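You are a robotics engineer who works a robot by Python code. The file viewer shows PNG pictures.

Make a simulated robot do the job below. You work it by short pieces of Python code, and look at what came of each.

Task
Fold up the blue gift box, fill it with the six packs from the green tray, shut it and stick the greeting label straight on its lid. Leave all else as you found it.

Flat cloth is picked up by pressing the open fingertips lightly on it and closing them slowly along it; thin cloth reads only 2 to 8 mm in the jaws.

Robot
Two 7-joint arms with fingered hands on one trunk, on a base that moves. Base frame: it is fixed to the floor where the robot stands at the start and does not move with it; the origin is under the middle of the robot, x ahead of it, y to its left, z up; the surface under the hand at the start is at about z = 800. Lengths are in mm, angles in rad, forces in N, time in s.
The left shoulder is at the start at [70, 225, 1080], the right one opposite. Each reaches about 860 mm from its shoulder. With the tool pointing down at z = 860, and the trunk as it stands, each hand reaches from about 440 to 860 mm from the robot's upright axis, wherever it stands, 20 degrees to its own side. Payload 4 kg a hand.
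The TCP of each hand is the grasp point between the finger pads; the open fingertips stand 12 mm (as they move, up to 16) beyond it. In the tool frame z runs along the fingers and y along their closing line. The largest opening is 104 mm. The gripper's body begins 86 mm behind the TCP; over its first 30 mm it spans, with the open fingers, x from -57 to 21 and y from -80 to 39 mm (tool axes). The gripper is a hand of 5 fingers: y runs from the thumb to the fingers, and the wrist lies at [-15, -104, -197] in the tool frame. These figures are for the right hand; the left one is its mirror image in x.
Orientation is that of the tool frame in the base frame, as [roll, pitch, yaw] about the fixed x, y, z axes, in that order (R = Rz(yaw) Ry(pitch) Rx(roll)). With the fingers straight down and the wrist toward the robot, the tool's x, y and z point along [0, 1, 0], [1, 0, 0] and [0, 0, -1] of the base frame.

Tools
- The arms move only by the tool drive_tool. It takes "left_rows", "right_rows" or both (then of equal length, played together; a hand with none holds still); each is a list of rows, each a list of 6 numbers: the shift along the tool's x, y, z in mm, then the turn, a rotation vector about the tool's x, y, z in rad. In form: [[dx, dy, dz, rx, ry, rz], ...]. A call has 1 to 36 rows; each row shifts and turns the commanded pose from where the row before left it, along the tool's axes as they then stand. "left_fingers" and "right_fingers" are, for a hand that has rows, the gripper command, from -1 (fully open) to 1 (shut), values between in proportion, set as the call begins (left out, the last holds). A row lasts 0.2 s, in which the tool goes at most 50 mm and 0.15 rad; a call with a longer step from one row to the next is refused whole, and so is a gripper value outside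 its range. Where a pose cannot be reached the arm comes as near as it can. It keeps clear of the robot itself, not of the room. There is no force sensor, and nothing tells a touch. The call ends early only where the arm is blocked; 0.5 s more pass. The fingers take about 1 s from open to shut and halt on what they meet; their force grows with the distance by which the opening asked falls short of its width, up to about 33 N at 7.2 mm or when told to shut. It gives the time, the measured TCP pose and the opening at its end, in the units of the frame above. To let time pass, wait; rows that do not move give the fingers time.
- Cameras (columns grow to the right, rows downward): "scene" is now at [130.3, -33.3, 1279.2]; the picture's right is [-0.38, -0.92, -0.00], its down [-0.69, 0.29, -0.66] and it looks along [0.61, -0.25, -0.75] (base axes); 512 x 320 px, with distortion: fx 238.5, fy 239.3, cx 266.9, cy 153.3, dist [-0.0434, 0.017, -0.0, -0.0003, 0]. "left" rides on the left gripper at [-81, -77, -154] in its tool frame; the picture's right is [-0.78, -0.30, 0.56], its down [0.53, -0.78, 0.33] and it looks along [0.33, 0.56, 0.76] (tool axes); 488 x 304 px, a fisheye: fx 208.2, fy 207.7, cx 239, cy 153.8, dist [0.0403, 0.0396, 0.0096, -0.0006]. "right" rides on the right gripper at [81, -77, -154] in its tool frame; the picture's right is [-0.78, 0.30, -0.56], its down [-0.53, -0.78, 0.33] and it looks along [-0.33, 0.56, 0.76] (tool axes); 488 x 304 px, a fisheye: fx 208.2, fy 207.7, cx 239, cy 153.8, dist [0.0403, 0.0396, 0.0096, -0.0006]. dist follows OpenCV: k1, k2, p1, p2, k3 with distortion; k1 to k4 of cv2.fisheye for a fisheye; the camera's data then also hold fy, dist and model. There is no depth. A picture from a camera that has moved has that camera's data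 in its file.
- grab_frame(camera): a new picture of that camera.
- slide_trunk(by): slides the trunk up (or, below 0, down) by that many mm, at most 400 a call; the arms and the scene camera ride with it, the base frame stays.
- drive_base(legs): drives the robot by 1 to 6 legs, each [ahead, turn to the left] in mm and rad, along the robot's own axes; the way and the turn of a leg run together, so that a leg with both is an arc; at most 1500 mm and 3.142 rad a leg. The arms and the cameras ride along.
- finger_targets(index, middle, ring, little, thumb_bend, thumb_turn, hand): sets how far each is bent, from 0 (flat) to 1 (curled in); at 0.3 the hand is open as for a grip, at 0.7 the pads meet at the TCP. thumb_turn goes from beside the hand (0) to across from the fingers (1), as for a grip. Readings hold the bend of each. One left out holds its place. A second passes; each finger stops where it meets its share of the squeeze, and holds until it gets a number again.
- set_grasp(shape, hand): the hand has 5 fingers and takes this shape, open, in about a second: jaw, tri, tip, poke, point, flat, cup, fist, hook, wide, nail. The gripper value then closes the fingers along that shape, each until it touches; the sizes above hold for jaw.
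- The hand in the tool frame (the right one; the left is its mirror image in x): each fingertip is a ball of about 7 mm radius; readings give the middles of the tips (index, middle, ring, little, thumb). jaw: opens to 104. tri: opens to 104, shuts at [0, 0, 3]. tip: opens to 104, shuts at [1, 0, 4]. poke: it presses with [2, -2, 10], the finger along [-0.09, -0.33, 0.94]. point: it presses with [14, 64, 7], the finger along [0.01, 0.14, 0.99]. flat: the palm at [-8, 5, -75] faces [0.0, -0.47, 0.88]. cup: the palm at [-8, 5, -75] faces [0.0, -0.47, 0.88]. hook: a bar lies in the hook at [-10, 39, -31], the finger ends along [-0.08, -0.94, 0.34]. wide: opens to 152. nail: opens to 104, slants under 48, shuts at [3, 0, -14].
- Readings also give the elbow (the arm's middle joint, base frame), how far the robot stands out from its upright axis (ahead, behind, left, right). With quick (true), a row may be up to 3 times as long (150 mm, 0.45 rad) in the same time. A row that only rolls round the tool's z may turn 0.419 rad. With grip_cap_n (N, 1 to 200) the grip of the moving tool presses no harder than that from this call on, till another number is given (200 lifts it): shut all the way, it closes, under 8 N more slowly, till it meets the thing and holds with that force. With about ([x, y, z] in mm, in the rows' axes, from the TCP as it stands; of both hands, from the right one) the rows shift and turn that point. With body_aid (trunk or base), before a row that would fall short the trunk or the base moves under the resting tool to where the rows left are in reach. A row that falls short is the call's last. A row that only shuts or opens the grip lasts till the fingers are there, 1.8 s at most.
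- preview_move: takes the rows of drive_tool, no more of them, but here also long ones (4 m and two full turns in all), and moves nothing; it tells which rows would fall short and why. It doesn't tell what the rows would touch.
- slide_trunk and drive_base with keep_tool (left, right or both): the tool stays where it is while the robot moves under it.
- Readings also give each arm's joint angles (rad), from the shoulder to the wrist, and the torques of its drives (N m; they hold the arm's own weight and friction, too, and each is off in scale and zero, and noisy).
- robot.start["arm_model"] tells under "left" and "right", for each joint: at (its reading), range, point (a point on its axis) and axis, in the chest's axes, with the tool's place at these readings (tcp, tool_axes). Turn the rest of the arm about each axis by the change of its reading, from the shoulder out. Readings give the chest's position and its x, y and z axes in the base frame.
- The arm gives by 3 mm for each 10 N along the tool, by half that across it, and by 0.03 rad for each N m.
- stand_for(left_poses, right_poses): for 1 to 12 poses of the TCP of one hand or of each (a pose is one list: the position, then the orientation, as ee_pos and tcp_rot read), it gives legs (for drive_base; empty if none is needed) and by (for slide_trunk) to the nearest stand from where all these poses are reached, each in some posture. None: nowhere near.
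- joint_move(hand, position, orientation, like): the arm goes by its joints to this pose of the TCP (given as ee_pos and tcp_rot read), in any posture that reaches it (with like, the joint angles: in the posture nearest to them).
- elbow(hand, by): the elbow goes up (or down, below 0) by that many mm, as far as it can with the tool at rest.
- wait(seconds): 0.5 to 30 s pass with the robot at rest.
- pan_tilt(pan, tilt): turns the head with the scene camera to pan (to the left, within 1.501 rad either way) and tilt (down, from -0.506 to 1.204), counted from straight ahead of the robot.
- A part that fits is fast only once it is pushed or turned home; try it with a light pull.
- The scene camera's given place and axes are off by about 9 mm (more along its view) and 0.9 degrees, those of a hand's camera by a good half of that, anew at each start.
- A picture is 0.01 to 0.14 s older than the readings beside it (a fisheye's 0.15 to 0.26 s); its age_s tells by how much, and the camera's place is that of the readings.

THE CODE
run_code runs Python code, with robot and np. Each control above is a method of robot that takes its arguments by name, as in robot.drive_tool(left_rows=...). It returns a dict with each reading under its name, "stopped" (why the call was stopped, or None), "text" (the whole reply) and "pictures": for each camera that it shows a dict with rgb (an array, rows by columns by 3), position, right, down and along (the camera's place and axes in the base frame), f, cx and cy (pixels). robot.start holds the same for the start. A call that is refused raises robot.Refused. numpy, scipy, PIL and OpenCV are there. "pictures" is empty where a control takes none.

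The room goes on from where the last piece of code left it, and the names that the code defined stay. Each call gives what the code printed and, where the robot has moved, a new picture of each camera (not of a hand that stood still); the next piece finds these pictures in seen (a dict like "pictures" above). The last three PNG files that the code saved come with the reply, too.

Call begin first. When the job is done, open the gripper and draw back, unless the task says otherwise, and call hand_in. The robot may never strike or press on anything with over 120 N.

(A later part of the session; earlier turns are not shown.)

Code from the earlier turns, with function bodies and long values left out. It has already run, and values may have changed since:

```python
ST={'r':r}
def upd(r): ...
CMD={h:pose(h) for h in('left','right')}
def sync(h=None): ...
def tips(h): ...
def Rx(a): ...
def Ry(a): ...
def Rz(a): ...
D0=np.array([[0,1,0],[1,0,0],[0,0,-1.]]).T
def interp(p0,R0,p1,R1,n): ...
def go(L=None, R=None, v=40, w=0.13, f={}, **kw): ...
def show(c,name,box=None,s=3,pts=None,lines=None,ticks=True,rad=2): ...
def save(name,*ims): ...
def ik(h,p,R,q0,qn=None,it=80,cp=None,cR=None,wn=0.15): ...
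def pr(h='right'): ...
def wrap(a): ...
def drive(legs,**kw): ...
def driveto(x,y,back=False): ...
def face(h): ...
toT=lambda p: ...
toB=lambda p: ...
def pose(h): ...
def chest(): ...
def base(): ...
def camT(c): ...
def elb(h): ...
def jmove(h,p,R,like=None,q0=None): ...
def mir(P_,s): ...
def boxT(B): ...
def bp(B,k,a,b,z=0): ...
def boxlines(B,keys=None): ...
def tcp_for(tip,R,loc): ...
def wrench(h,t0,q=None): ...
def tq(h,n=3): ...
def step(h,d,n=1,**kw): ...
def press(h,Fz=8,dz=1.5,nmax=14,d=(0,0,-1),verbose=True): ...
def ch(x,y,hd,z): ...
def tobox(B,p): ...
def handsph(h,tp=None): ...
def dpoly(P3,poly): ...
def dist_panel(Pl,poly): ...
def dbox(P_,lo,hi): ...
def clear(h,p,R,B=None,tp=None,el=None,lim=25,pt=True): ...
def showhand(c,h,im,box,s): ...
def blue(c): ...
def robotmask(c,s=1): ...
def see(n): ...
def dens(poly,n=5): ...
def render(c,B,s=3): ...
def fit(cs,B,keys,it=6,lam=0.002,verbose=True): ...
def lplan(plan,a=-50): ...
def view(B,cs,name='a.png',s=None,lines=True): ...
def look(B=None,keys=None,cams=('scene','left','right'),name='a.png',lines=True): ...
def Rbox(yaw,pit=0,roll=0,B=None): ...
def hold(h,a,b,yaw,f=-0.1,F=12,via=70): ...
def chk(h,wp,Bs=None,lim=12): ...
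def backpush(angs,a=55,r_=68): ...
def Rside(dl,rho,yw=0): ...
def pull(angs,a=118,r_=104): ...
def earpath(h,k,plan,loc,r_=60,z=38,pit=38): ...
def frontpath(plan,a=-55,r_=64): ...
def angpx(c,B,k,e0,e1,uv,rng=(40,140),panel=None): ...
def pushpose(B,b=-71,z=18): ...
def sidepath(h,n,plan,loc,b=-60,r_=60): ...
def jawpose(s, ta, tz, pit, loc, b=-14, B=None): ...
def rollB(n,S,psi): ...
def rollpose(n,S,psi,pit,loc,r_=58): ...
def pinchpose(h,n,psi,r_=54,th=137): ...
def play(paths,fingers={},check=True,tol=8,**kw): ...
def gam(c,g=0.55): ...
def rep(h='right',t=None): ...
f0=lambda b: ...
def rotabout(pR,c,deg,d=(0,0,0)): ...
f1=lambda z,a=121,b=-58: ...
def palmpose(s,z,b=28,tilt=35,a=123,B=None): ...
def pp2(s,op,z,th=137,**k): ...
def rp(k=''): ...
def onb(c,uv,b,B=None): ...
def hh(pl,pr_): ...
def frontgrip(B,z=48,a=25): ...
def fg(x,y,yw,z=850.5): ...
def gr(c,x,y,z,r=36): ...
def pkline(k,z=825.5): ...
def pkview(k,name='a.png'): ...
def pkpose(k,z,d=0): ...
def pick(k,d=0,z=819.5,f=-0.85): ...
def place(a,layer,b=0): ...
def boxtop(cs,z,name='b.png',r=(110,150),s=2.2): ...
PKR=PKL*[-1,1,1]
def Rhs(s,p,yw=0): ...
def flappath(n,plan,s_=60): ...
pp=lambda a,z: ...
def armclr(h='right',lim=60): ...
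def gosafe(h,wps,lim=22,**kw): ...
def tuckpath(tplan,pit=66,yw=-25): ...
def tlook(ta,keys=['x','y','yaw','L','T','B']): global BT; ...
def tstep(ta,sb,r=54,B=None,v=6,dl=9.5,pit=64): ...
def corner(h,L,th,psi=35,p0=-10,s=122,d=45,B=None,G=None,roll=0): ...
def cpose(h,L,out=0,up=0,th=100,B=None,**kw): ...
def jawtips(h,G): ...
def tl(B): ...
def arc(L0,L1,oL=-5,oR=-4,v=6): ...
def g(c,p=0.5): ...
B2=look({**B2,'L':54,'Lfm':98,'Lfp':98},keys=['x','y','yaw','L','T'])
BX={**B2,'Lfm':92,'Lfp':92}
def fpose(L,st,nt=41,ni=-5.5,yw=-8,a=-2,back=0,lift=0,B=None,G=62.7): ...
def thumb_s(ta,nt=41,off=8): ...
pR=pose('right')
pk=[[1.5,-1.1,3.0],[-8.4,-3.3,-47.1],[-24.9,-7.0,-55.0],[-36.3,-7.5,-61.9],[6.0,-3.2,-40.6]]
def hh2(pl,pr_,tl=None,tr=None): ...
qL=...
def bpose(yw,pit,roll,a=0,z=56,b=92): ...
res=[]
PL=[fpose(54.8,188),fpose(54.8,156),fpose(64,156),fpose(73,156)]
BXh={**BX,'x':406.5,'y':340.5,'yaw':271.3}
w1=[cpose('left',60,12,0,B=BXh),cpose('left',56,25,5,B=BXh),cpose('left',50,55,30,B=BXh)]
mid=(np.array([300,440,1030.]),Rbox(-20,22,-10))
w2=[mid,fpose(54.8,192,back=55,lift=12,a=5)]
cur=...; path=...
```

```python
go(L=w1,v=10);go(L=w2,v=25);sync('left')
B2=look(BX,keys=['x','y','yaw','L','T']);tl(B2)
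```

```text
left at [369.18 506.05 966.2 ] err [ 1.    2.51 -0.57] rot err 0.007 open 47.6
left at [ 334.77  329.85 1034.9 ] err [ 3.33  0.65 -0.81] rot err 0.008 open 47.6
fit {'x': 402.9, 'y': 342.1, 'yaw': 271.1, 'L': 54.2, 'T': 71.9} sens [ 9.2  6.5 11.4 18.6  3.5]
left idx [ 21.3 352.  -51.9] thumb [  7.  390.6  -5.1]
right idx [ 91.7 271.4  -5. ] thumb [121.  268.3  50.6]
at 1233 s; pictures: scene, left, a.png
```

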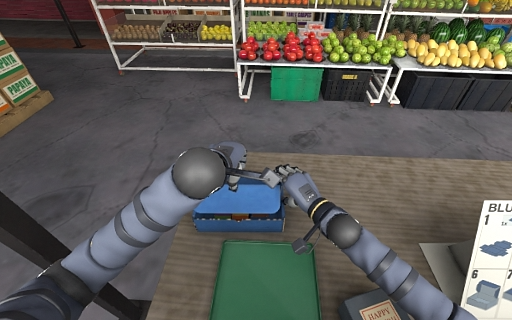

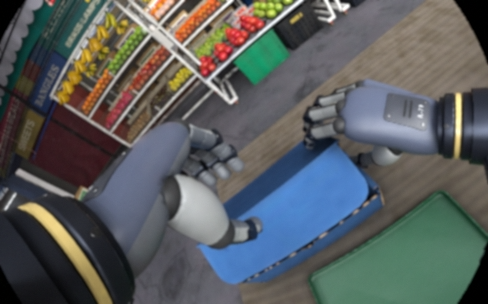

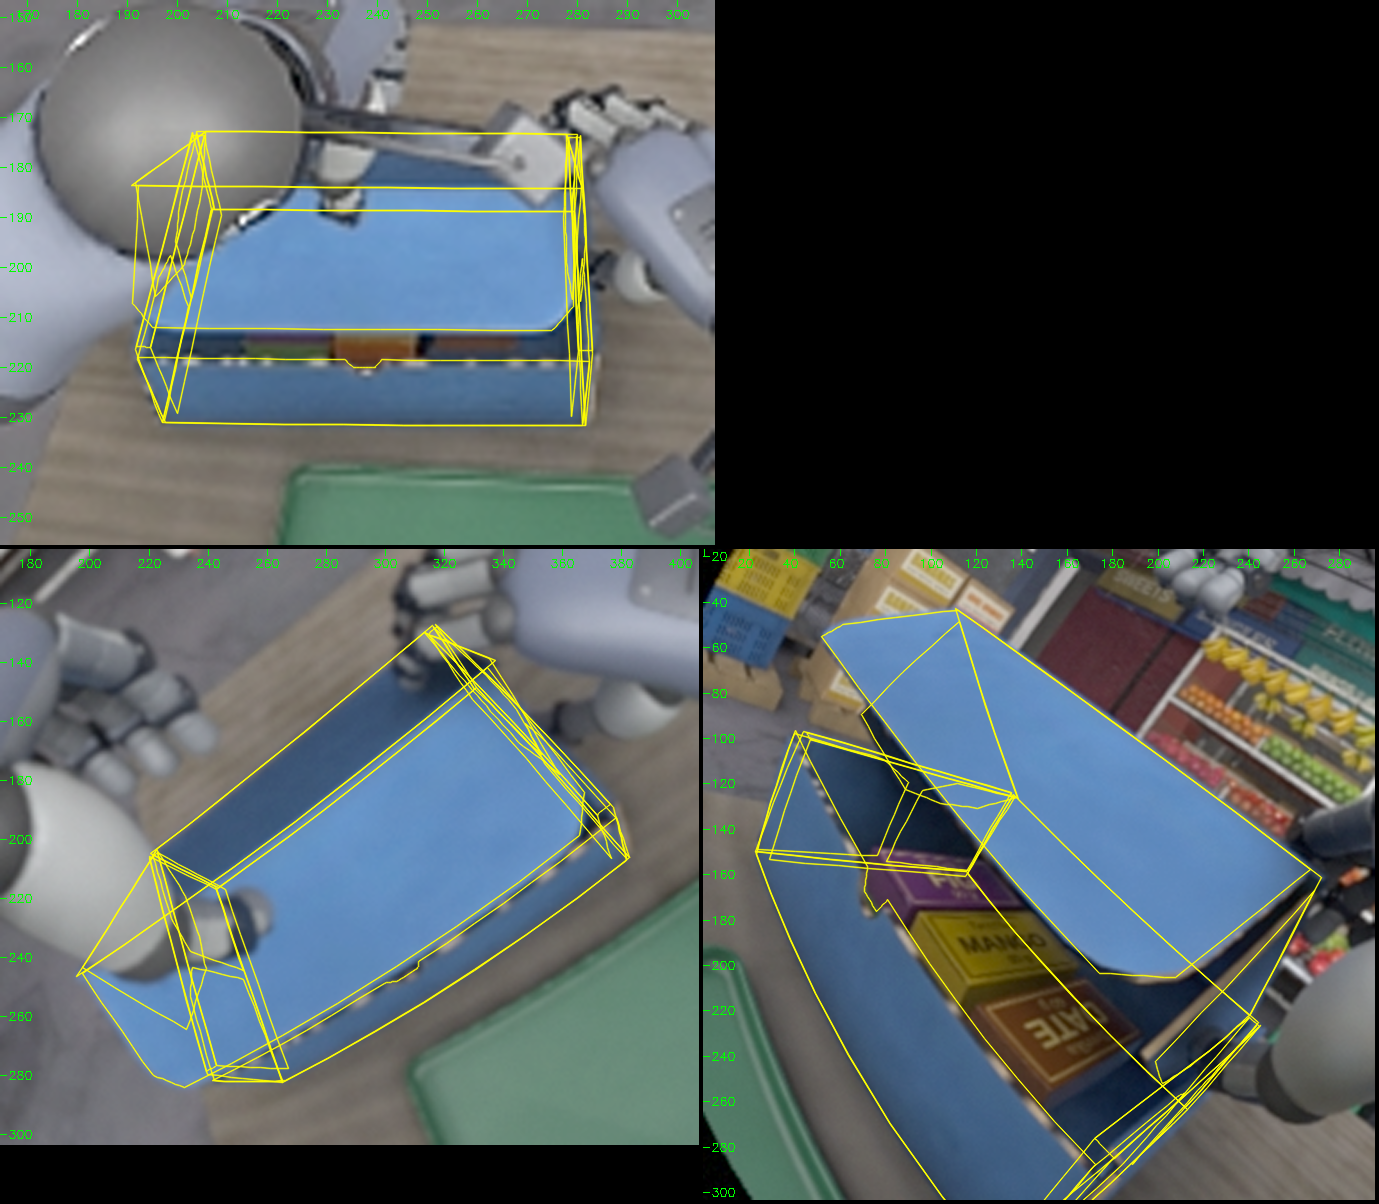

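```python
BX={**BX,'x':403.2,'y':341.3,'yaw':271.2,'L':54.3}
go(L=[fpose(54.3,188,back=12,lift=6,a=5)],v=12);sync('left')
t0l=tq('left')
go(L=[fpose(54.3,185,a=5)],v=4)
B2=look(BX,keys=['x','y','yaw','L','T']);tl(B2);pr('left')
```

```text
left at [339.95 333.05 988.5 ] err [-1.93  2.4   0.48] rot err 0.008 open 47.6
left at [343.89 328.53 970.9 ] err [ 0.43 -2.16  1.16] rot err 0.006 open 47.6
fit {'x': 403.0, 'y': 341.4, 'yaw': 271.0, 'L': 54.6, 'T': 71.2} sens [ 9.6  6.5 12.1 16.4  3.5]
left idx [ 22.5 306.1  -6.7] thumb [  7.6 345.6  39.2]
right idx [ 90.6 270.6  -6.3] thumb [119.4 269.   49.3]
jaw 47.6 [0.52, 0.52, 0.52, 0.51, 0.53, 1.0] [[-6.5, 30.2, 3.5], [10.5, 31.2, 3.9], [27.1, 31.8, 0.0], [42.8, 33.9, -12.0], [-0.2, -31.8, 3.2]]
at 1238 s; pictures: scene, left, a.png
```

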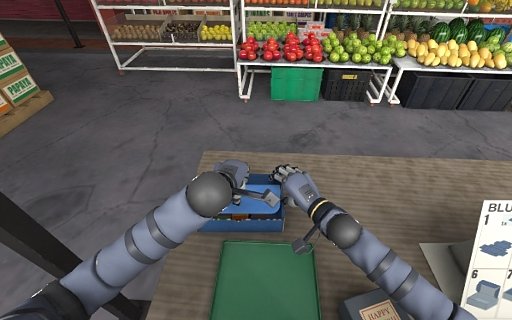

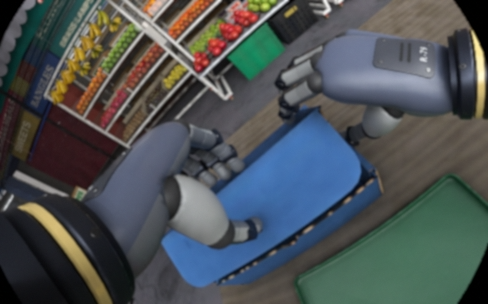

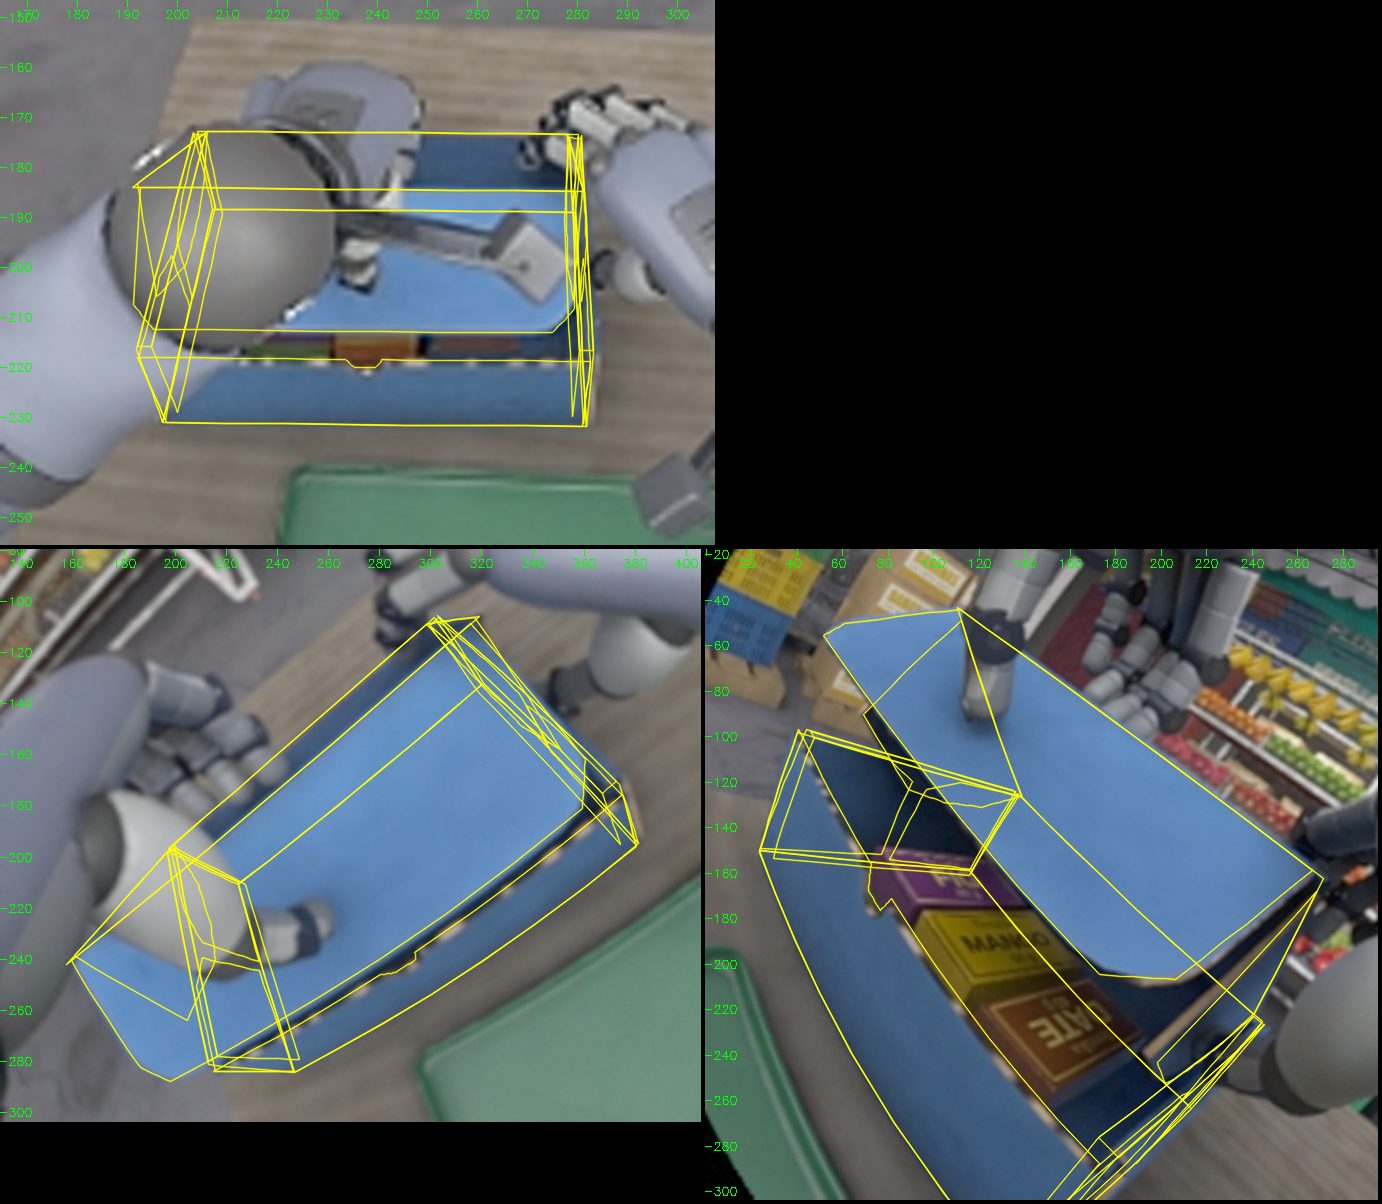

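```python
w1=[cpose('right',59,12,0,B=BXh),cpose('right',54,24,5,B=BXh),cpose('right',44,50,25,B=BXh),cpose('right',25,70,0,B=BXh)]
pb,Rb=bpose(45,0,20,a=20,z=58,b=93)
w2=[(pb+[10,-90,130],Rb),(pb+[14,-20,70],Rb),(pb+[12,0,0],Rb)]
path=[];cur=CMD['right']
for w_ in w1+w2: path+=interp(*cur,*w_,2);cur=w_
q=ST['r']['right_joint angles']
for i,(p,R) in enumerate(path):
    q,e,el,m=ik('right',p,R,q,qn=q,it=50);tp=pk if i>=9 else None
    print(i,p.round(),round(e),q.round(2),el.round(),clear('right',p,R,BX,tp=tp,el=el,lim=25,pt=False),hh2(pose('left'),(p,R),None,tp))
```

```text
0 [388. 226. 930.] 0 [ 0.32  0.5  -0.74  1.75  0.04 -0.22  0.55] [ -14. -115.  978.] ['L-idx -5', 'T-idx 10', 'Fep-thumb 17', 'Sp-thumb 15', 'Rp-thumb 13', 'Ip-thumb 16', 'Lfp-thumb -1'] (67, 'idx', 'idx')
1 [388. 219. 931.] 0 [ 0.33  0.52 -0.74  1.76  0.06 -0.22  0.56] [ -13. -122.  982.] ['L-idx -4', 'T-idx 12', 'Fep-thumb 18', 'Sp-thumb 16', 'Rp-thumb 15', 'Ip-thumb 20', 'Lfp-mid 2'] (74, 'idx', 'idx')
2 [389. 213. 937.] 0 [ 0.37  0.56 -0.77  1.78  0.12 -0.27  0.58] [  -5. -133.  993.] ['L-idx 1', 'T-idx 20', 'Sp-thumb 24', 'Rp-thumb 23', 'Lfp-idx 6'] (79, 'idx', 'idx')
3 [389. 207. 943.] 0 [ 0.42  0.6  -0.8   1.8   0.18 -0.31  0.6 ] [   4. -144. 1004.] ['L-idx 6', 'Lfp-idx 8'] (74, 'cam', 'cam')
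4 [389. 194. 959.] 0 [ 0.51  0.68 -0.85  1.85  0.33 -0.4   0.62] [  19. -166. 1029.] ['L-idx 19', 'Lfp-idx 20'] (62, 'cam', 'cam')
5 [388. 181. 975.] 0 [ 0.61  0.75 -0.9   1.88  0.49 -0.47  0.62] [  31. -183. 1054.] [] (60, 'cam', 'cam')
6 [412. 172. 978.] 0 [ 0.78  0.75 -0.98  1.76  0.83 -0.55  0.5 ] [  63. -183. 1083.] [] (72, 'cam', 'cam')
7 [435. 162. 981.] 0 [ 0.9   0.7  -0.99  1.6   1.12 -0.69  0.35] [  90. -169. 1099.] [] (103, 'cam', 'cam')
8 [472. 196. 988.] 0 [ 1.01  0.52 -0.98  1.34  1.33 -0.78 -0.01] [ 132. -119. 1106.] [] (118, 'cam', 'cam')
9 [509. 230. 994.] 0 [ 1.12  0.31 -0.95  0.98  1.48 -0.91 -0.37] [ 170.  -53. 1126.] [] (133, 'palm', 'cam')
10 [511. 265. 964.] 0 [ 1.1   0.21 -0.97  0.88  1.46 -0.85 -0.4 ] [ 173.  -22. 1117.] [] (91, 'palm', 'cam')
11 [513. 300. 934.] 0 [ 1.09  0.1  -0.98  0.74  1.46 -0.78 -0.47] [ 174.   15. 1113.] [] (50, 'idx', 'cam')
12 [512. 310. 899.] 0 [ 1.07  0.03 -0.96  0.61  1.5  -0.74 -0.6 ] [ 171.   38. 1105.] ['B-idx 17', 'L-idx 17'] (33, 'idx', 'cam')
13 [511. 320. 864.] 0 [ 1.07 -0.08 -0.9   0.38  1.57 -0.71 -0.81] [ 169.   73. 1107.] ['B-idx 12', 'L-thumb 14', 'T-cam 23'] (21, 'idx', 'cam')
at 1238 s; pictures: none, as the robot has not moved
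```

```python
go(R=w1[:3],v=10);print(armclr('right'))
pb,Rb=bpose(47,2,20,a=24,z=58,b=93)
go(R=[w1[3],(pb+[8,-90,130],Rb)],v=22);print(armclr('right'))
upd(robot.set_grasp(shape='poke',hand='right'));pr('right');sync('right')
go(R=[(pb+[12,-20,70],Rb)],v=15);sync('right')
print(hh(pose('left'),(pb+[8,0,0],Rb)),hh(pose('left'),(pb,Rb)))
B2=look(BX,keys=['x','y','yaw','L','T']);tl(B2)
```

```text
right at [388.62 182.   977.1 ] err [0.21 0.82 2.12] rot err 0.003 open 47.9
(array([  36., -188., 1061.]), [])
right at [507.07 227.   995.2 ] err [0.48 0.76 1.16] rot err 0.008 open 47.9
(array([ 172.,  -71., 1144.]), [])
poke 0.0 [0.69, 0.9, 0.93, 0.92, 1.0, 0.97] [[2.6, 3.9, 4.6], [-8.4, -2.8, -40.9], [-25.0, -6.3, -51.9], [-39.1, -8.7, -55.0], [9.1, -0.3, -38.9]]
right at [509.53 296.35 935.2 ] err [-1.06  0.11  1.16] rot err 0.008 open 0.0
(28, 'idx', 'cam') (27, 'idx', 'cam')
fit {'x': 402.1, 'y': 340.6, 'yaw': 271.0, 'L': 54.9, 'T': 69.5} sens [ 9.4  6.  12.6  8.6  2. ]
left idx [ 20.5 304.8  -9.3] thumb [  6.4 344.8  36.6]
right idx [ 43.3 171.4 -53.7] thumb [ 59.4 200.7 -83.8]
at 1246 s; pictures: scene, right, a.png
```

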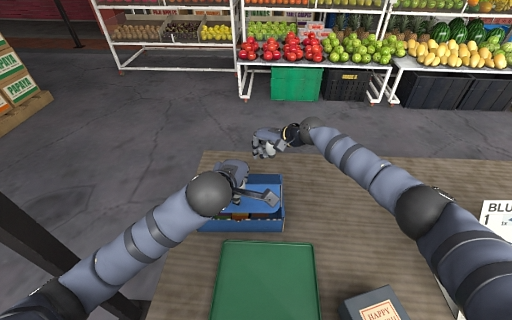

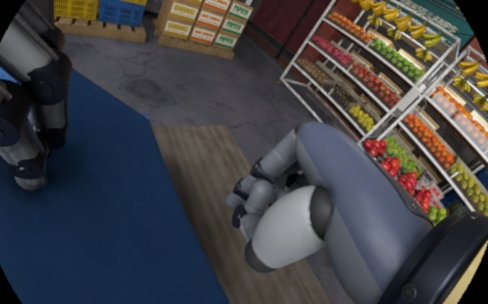

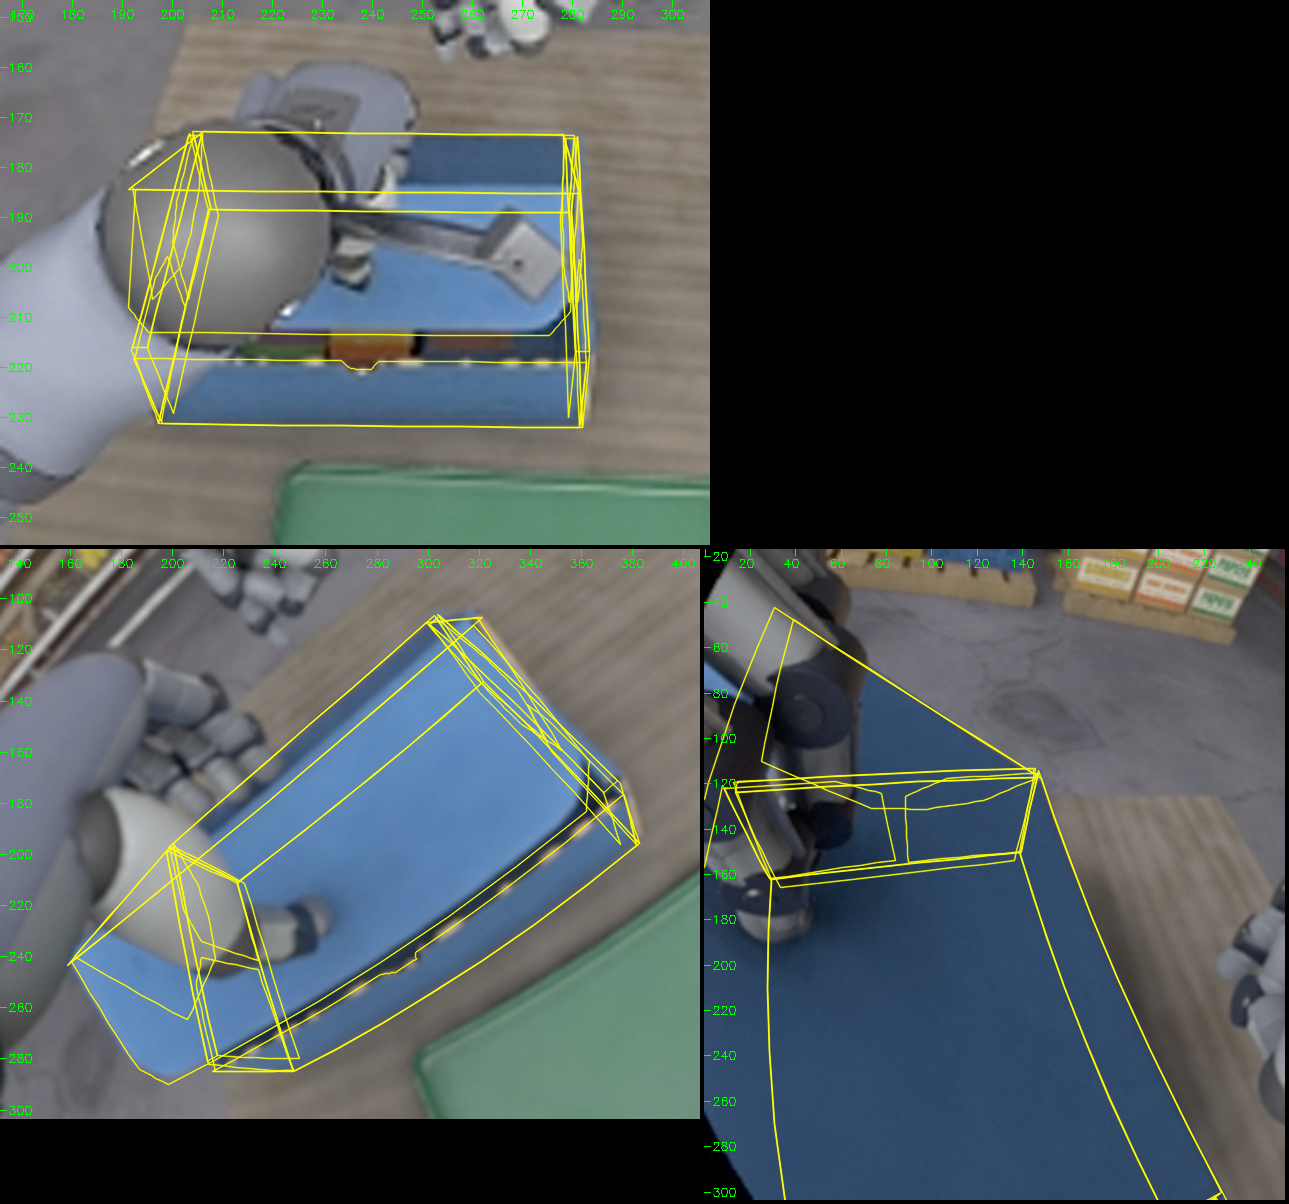

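```python
loc=np.array(ST['r']['right_fingertips'][0]);pb=tcp_for(bp(BX,'base',24,92,58),Rb,loc)
go(R=[(pb+[7,0,0],Rb)],v=10);print(ST['r']['right_joint angles']);sync('right')
go(R=[(pb,Rb)],v=4);t0r=tq('right')
print(tobox(tips('right')[0]) if 0 else (tips('right')[0]-boxT(BX)['base'][1])@boxT(BX)['base'][0]);pr('right')
print(hh(pose('left'),pose('right')),hh(fpose(54.3,154,a=5),pose('right')),hh(fpose(64,154,a=5),pose('right')))
B2=look(BX);tl(BX)
```

```text
right at [505.73 317.38 865.6 ] err [2.13 0.96 0.45] rot err 0.008 open 0.0
[1.054, 0.009, -1.066, 0.524, 1.703, -0.656, -0.78]
right at [497.79 315.3  865.6 ] err [ 1.19 -1.12  0.45] rot err 0.001 open 0.0
[25.15 93.16 58.45]
poke 0.0 [0.71, 0.93, 0.95, 0.96, 1.0, 1.0] [[1.8, 0.5, 3.9], [-8.9, -4.3, -46.6], [-24.9, -6.2, -54.6], [-36.5, -8.7, -61.3], [5.9, -2.9, -40.1]]
(28, 'idx', 'cam') (29, 'idx', 'cam') (28, 'idx', 'cam')
left idx [ 20.9 305.9  -6.2] thumb [  6.1 346.7  41.1]
right idx [ 25.1 140.5   9.8] thumb [ 39.9 170.5 -19.2]
at 1250 s; pictures: scene, right, a.png
```

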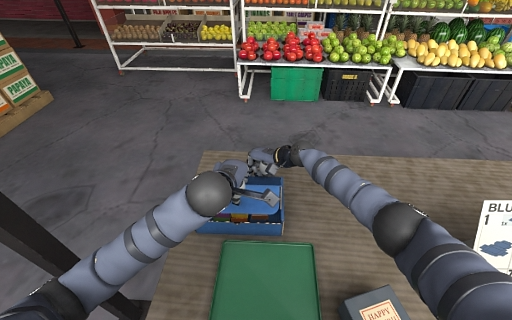

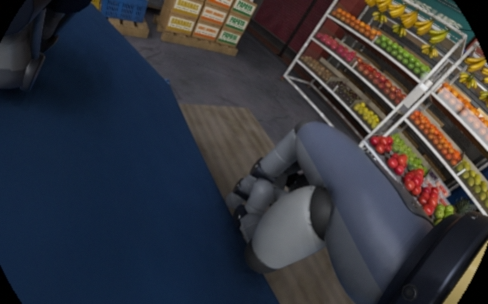

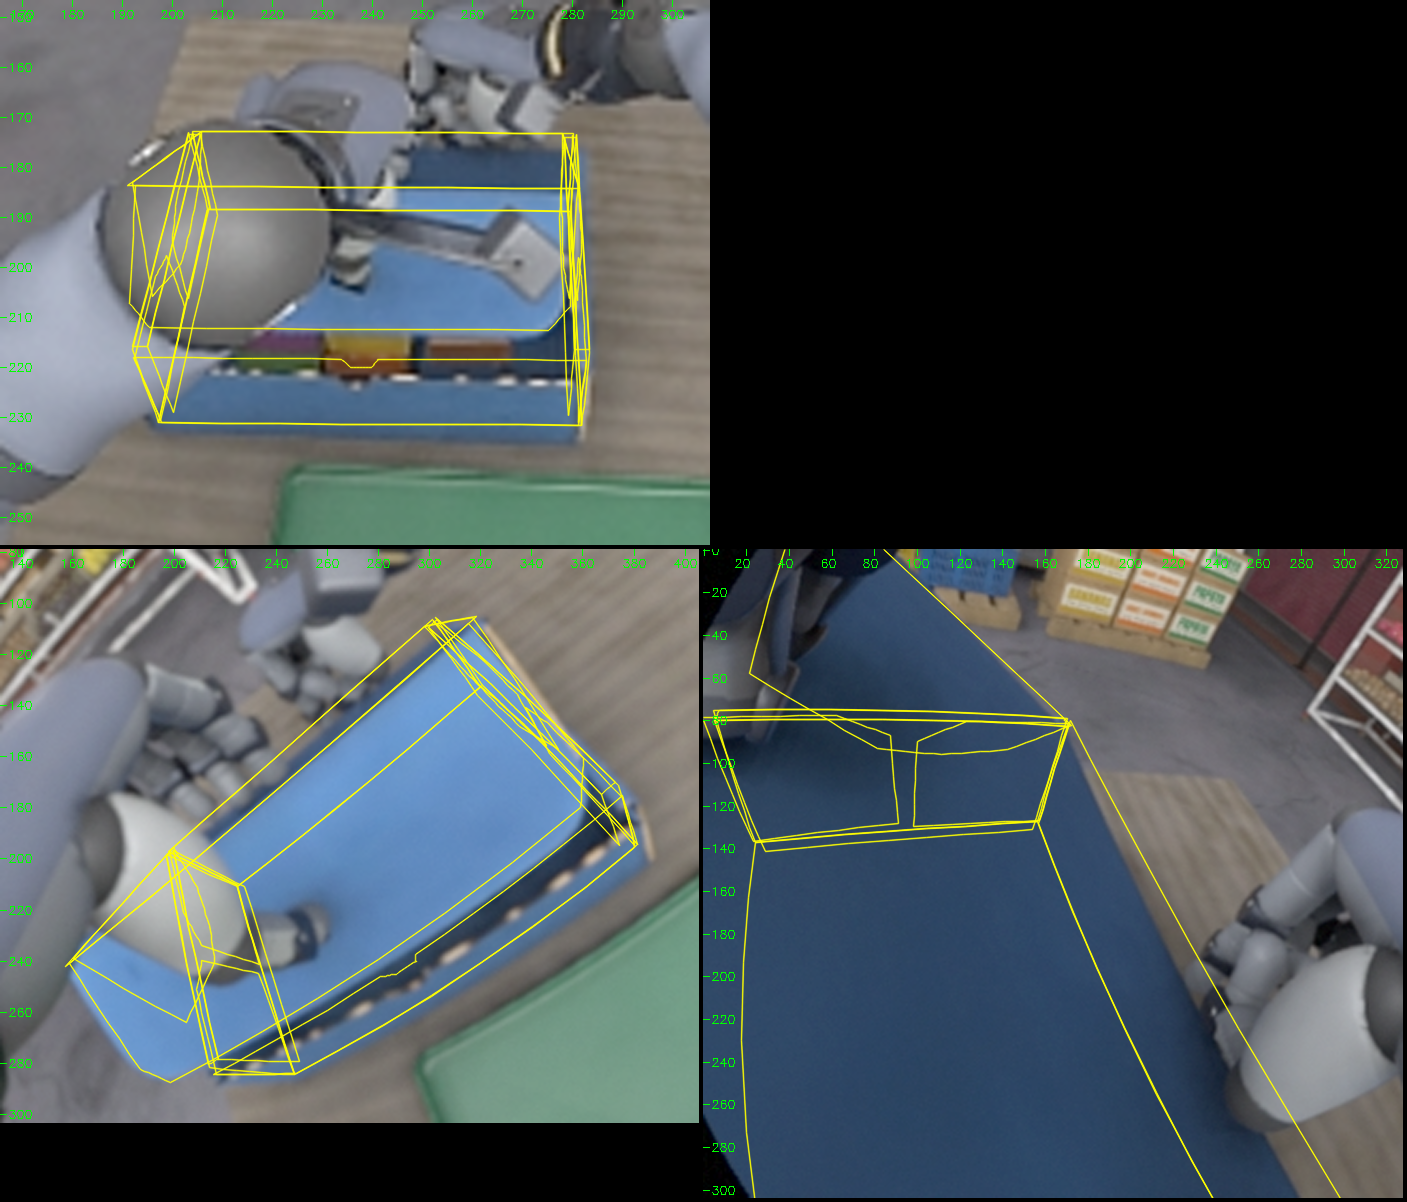

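```python
B2=look({**BX,'x':393,'L':51,'T':76},keys=['x','y','yaw','L','T']);tl(B2)
print((tips('right')[0]-boxT(B2)['base'][1])@boxT(B2)['base'][0])
cs=ST['cs'];a=show(g(cs[2]),None,(190,140,330,304),5);b=show(g(cs[1]),None,(210,70,330,170),6)
save('b.png',a,b)
```

```text
fit {'x': 393.0, 'y': 342.0, 'yaw': 269.0, 'L': 52.5, 'T': 79.3} sens [11.9  6.1 14.3  9.6  2.3]
left idx [ 22.5 297.4  -8.4] thumb [ 10.1 337.1  40.4]
right idx [ 22.1 131.5   2.3] thumb [ 37.1 162.  -26.1]
[ 22.07 104.27  58.45]
at 1250 s; pictures: a.png, b.png
```

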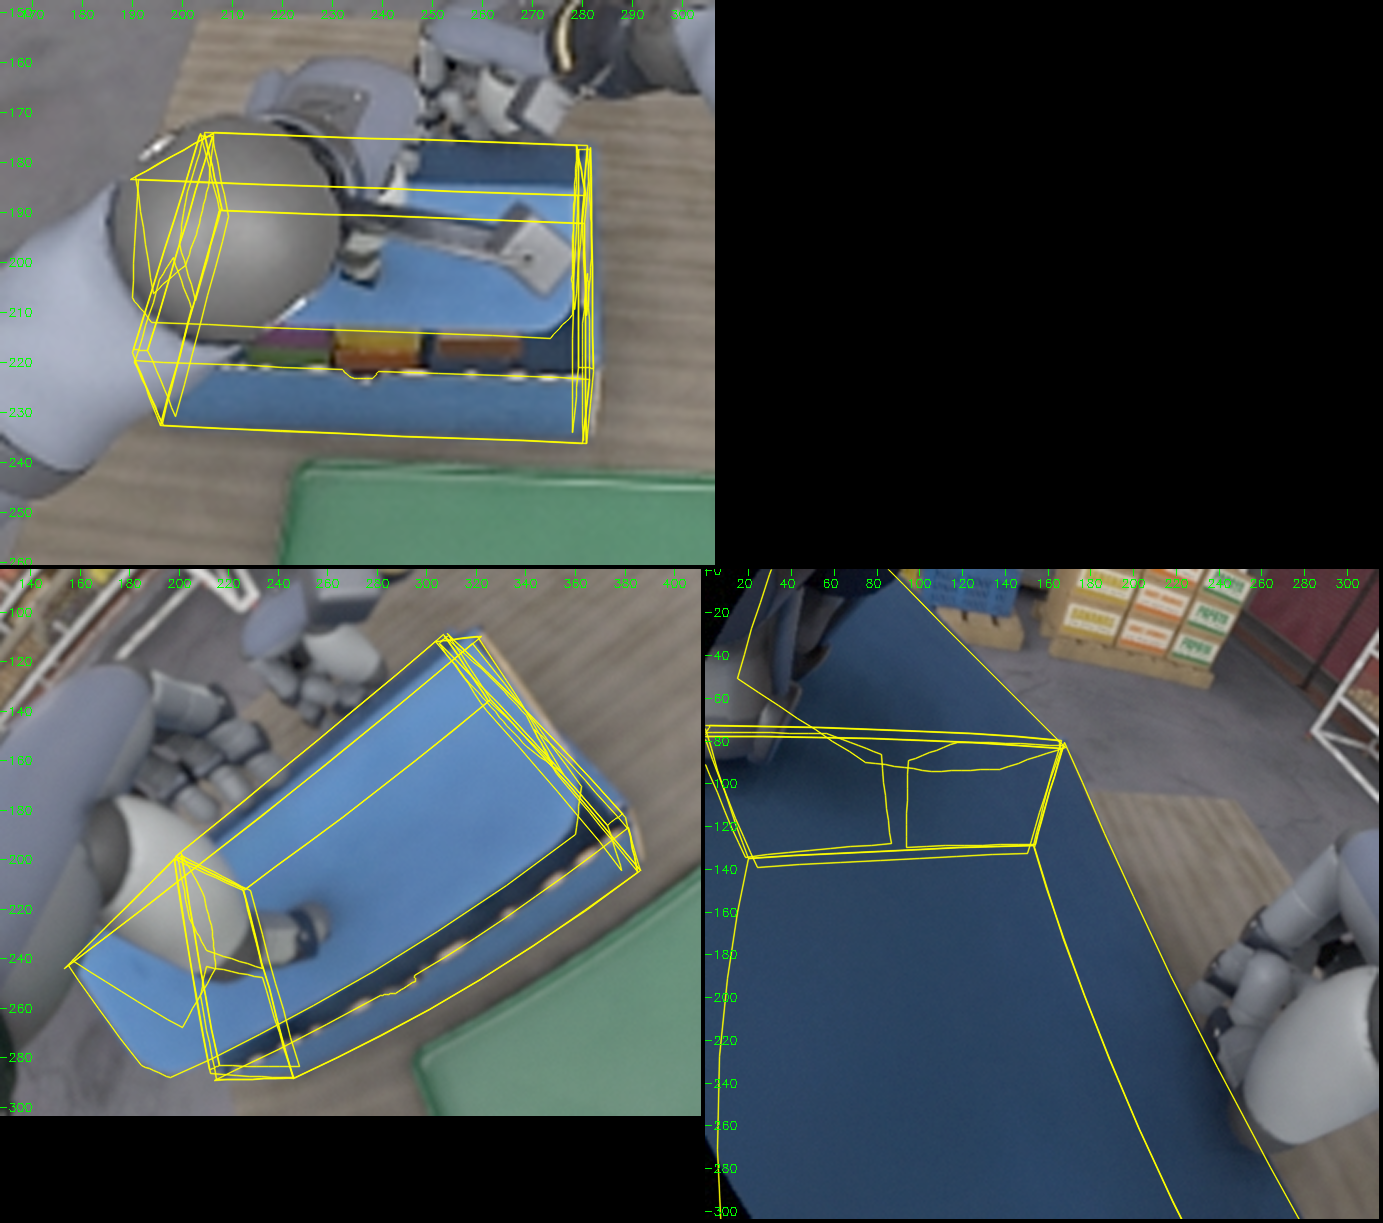

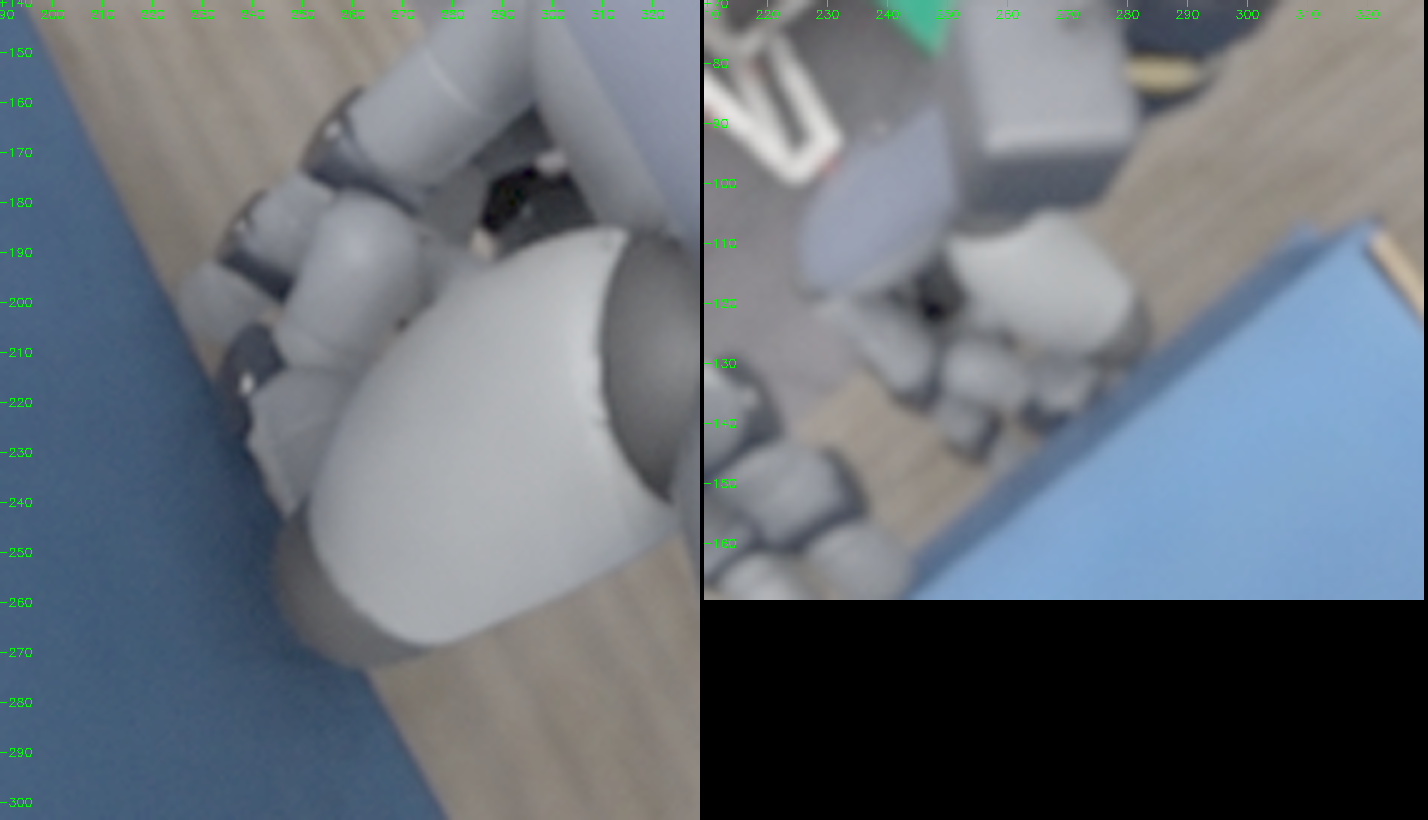

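```python
BX={**BX,'x':393.3,'y':341.2,'yaw':269.7,'L':52.5,'T':79}
t0l=tq('left');t0r=tq('right');pR0=pose('right')[0]
tl(BX);print(hh(fpose(54,154,a=16),pose('right')),hh(fpose(66,154,a=16),pose('right')))
go(L=[fpose(53,172,a=11,ni=-7),fpose(53.5,163,a=14,ni=-7)],v=3)
print(wrench('left',t0l),wrench('right',t0r),pose('right')[0]-pR0);pr('left')
B2=look({**BX,'L':53.5,'T':95},keys=['x','y','yaw','L','T']);tl(B2)
```

```text
left idx [ 21.5 297.9  -8.1] thumb [  8.3 337.5  40.7]
right idx [ 22.5 131.9   2.6] thumb [ 37.5 162.6 -25.6]
(18, 'idx', 'cam') (24, 'idx', 'cam')
left at [350.61 323.52 961.1 ] err [-0.94  0.46  1.61] rot err 0.009 open 49.3
[ 2.64 -2.05 -2.59] [-0.    0.56  0.54] [-0.5   0.58 -0.5 ]
jaw 49.3 [0.51, 0.52, 0.52, 0.51, 0.51, 1.0] [[-5.8, 30.4, 3.9], [10.5, 31.2, 3.9], [27.1, 31.8, 0.0], [42.8, 33.9, -12.0], [0.3, -33.0, 2.7]]
fit {'x': 391.8, 'y': 343.0, 'yaw': 268.8, 'L': 54.9, 'T': 94.4} sens [11.   6.1 13.8  6.9  2. ]
left idx [ 29.9 285.1 -11. ] thumb [ 15.8 325.6  36.2]
right idx [ 22.1 130.7   3.4] thumb [ 36.6 160.9 -27.2]
at 1255 s; pictures: scene, left, a.png
```

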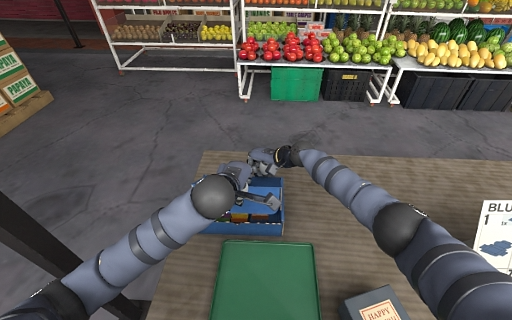

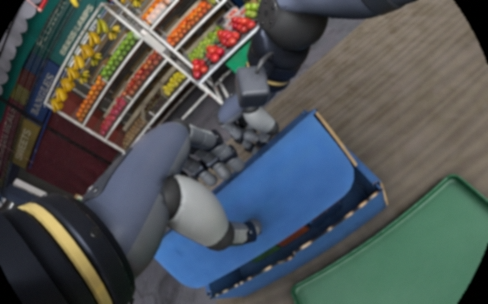

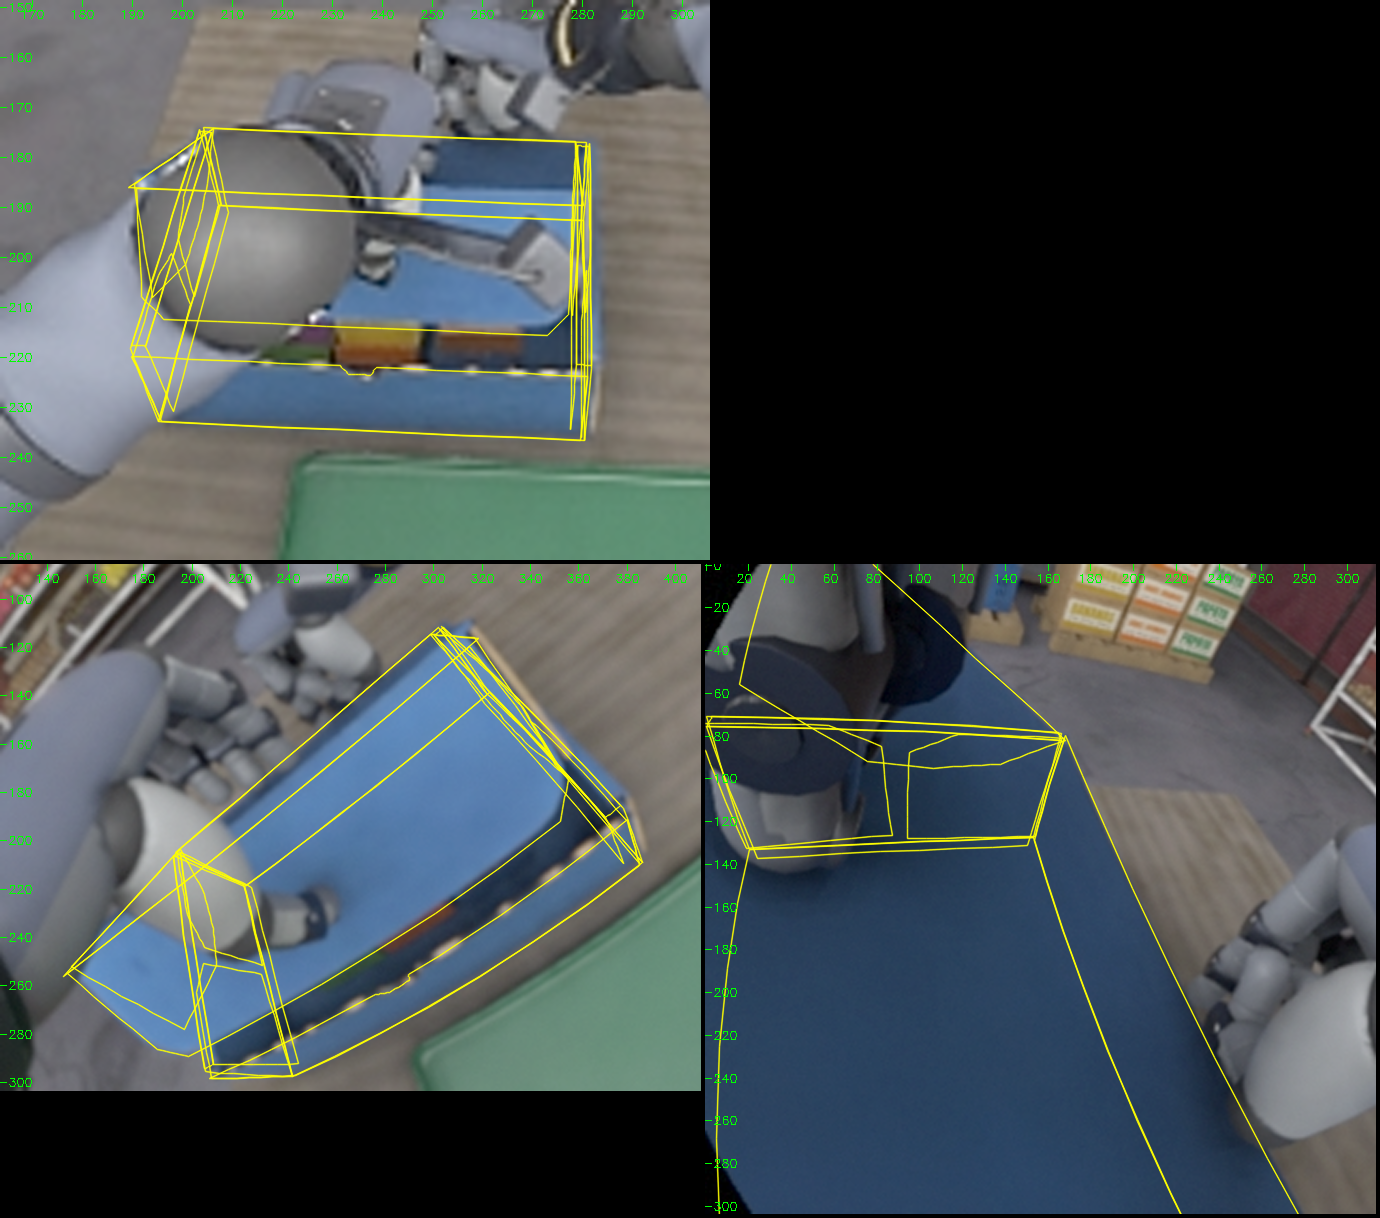

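```python
go(L=[fpose(54,153,a=6,ni=-7)],v=3)
go(L=[fpose(L,153,a=4,ni=-7) for L in(56,58,60)],v=4)
print(wrench('left',t0l),wrench('right',t0r),pose('right')[0]-pR0,hh(pose('left'),pose('right')));pr('left')
B2=look({**BX,'L':59,'T':106},keys=['L','T'],cams=('scene','left'));tl(B2)
print('tuck edge',((bp(B2,'T',0,390)-boxT(B2)['base'][1])@boxT(B2)['base'][0]).round(1))
cs=ST['cs'];save('b.png',show(g(cs[0]),None,(190,165,300,245),7),show(g(cs[1]),None,(270,110,400,270),5))
```

```text
left at [356.13 326.62 955.  ] err [-2.77 -4.4   2.62] rot err 0.010 open 47.9
left at [350.16 328.93 943.9 ] err [-2.04 -4.12  4.21] rot err 0.005 open 47.9
[ 1.28  3.17 -2.  ] [-0.58 -1.45  1.29] [-0.98 -0.21  0.2 ] (27, 'idx', 'cam')
jaw 47.9 [0.51, 0.52, 0.52, 0.51, 0.52, 1.0] [[-5.8, 30.4, 3.9], [10.5, 31.2, 3.9], [27.1, 31.8, 0.0], [42.8, 33.9, -12.0], [0.6, -30.5, 2.4]]
fit {'L': 58.8, 'T': 109.4} sens [4.9 1.8]
left idx [ 22.6 279.4  -6.2] thumb [  7.6 316.   40.6]
right idx [ 22.8 133.3   6.1] thumb [ 37.2 161.6 -26.3]
tuck edge [  0.  -67.5  95. ]
at 1258 s; pictures: scene, left, a.png, b.png
```

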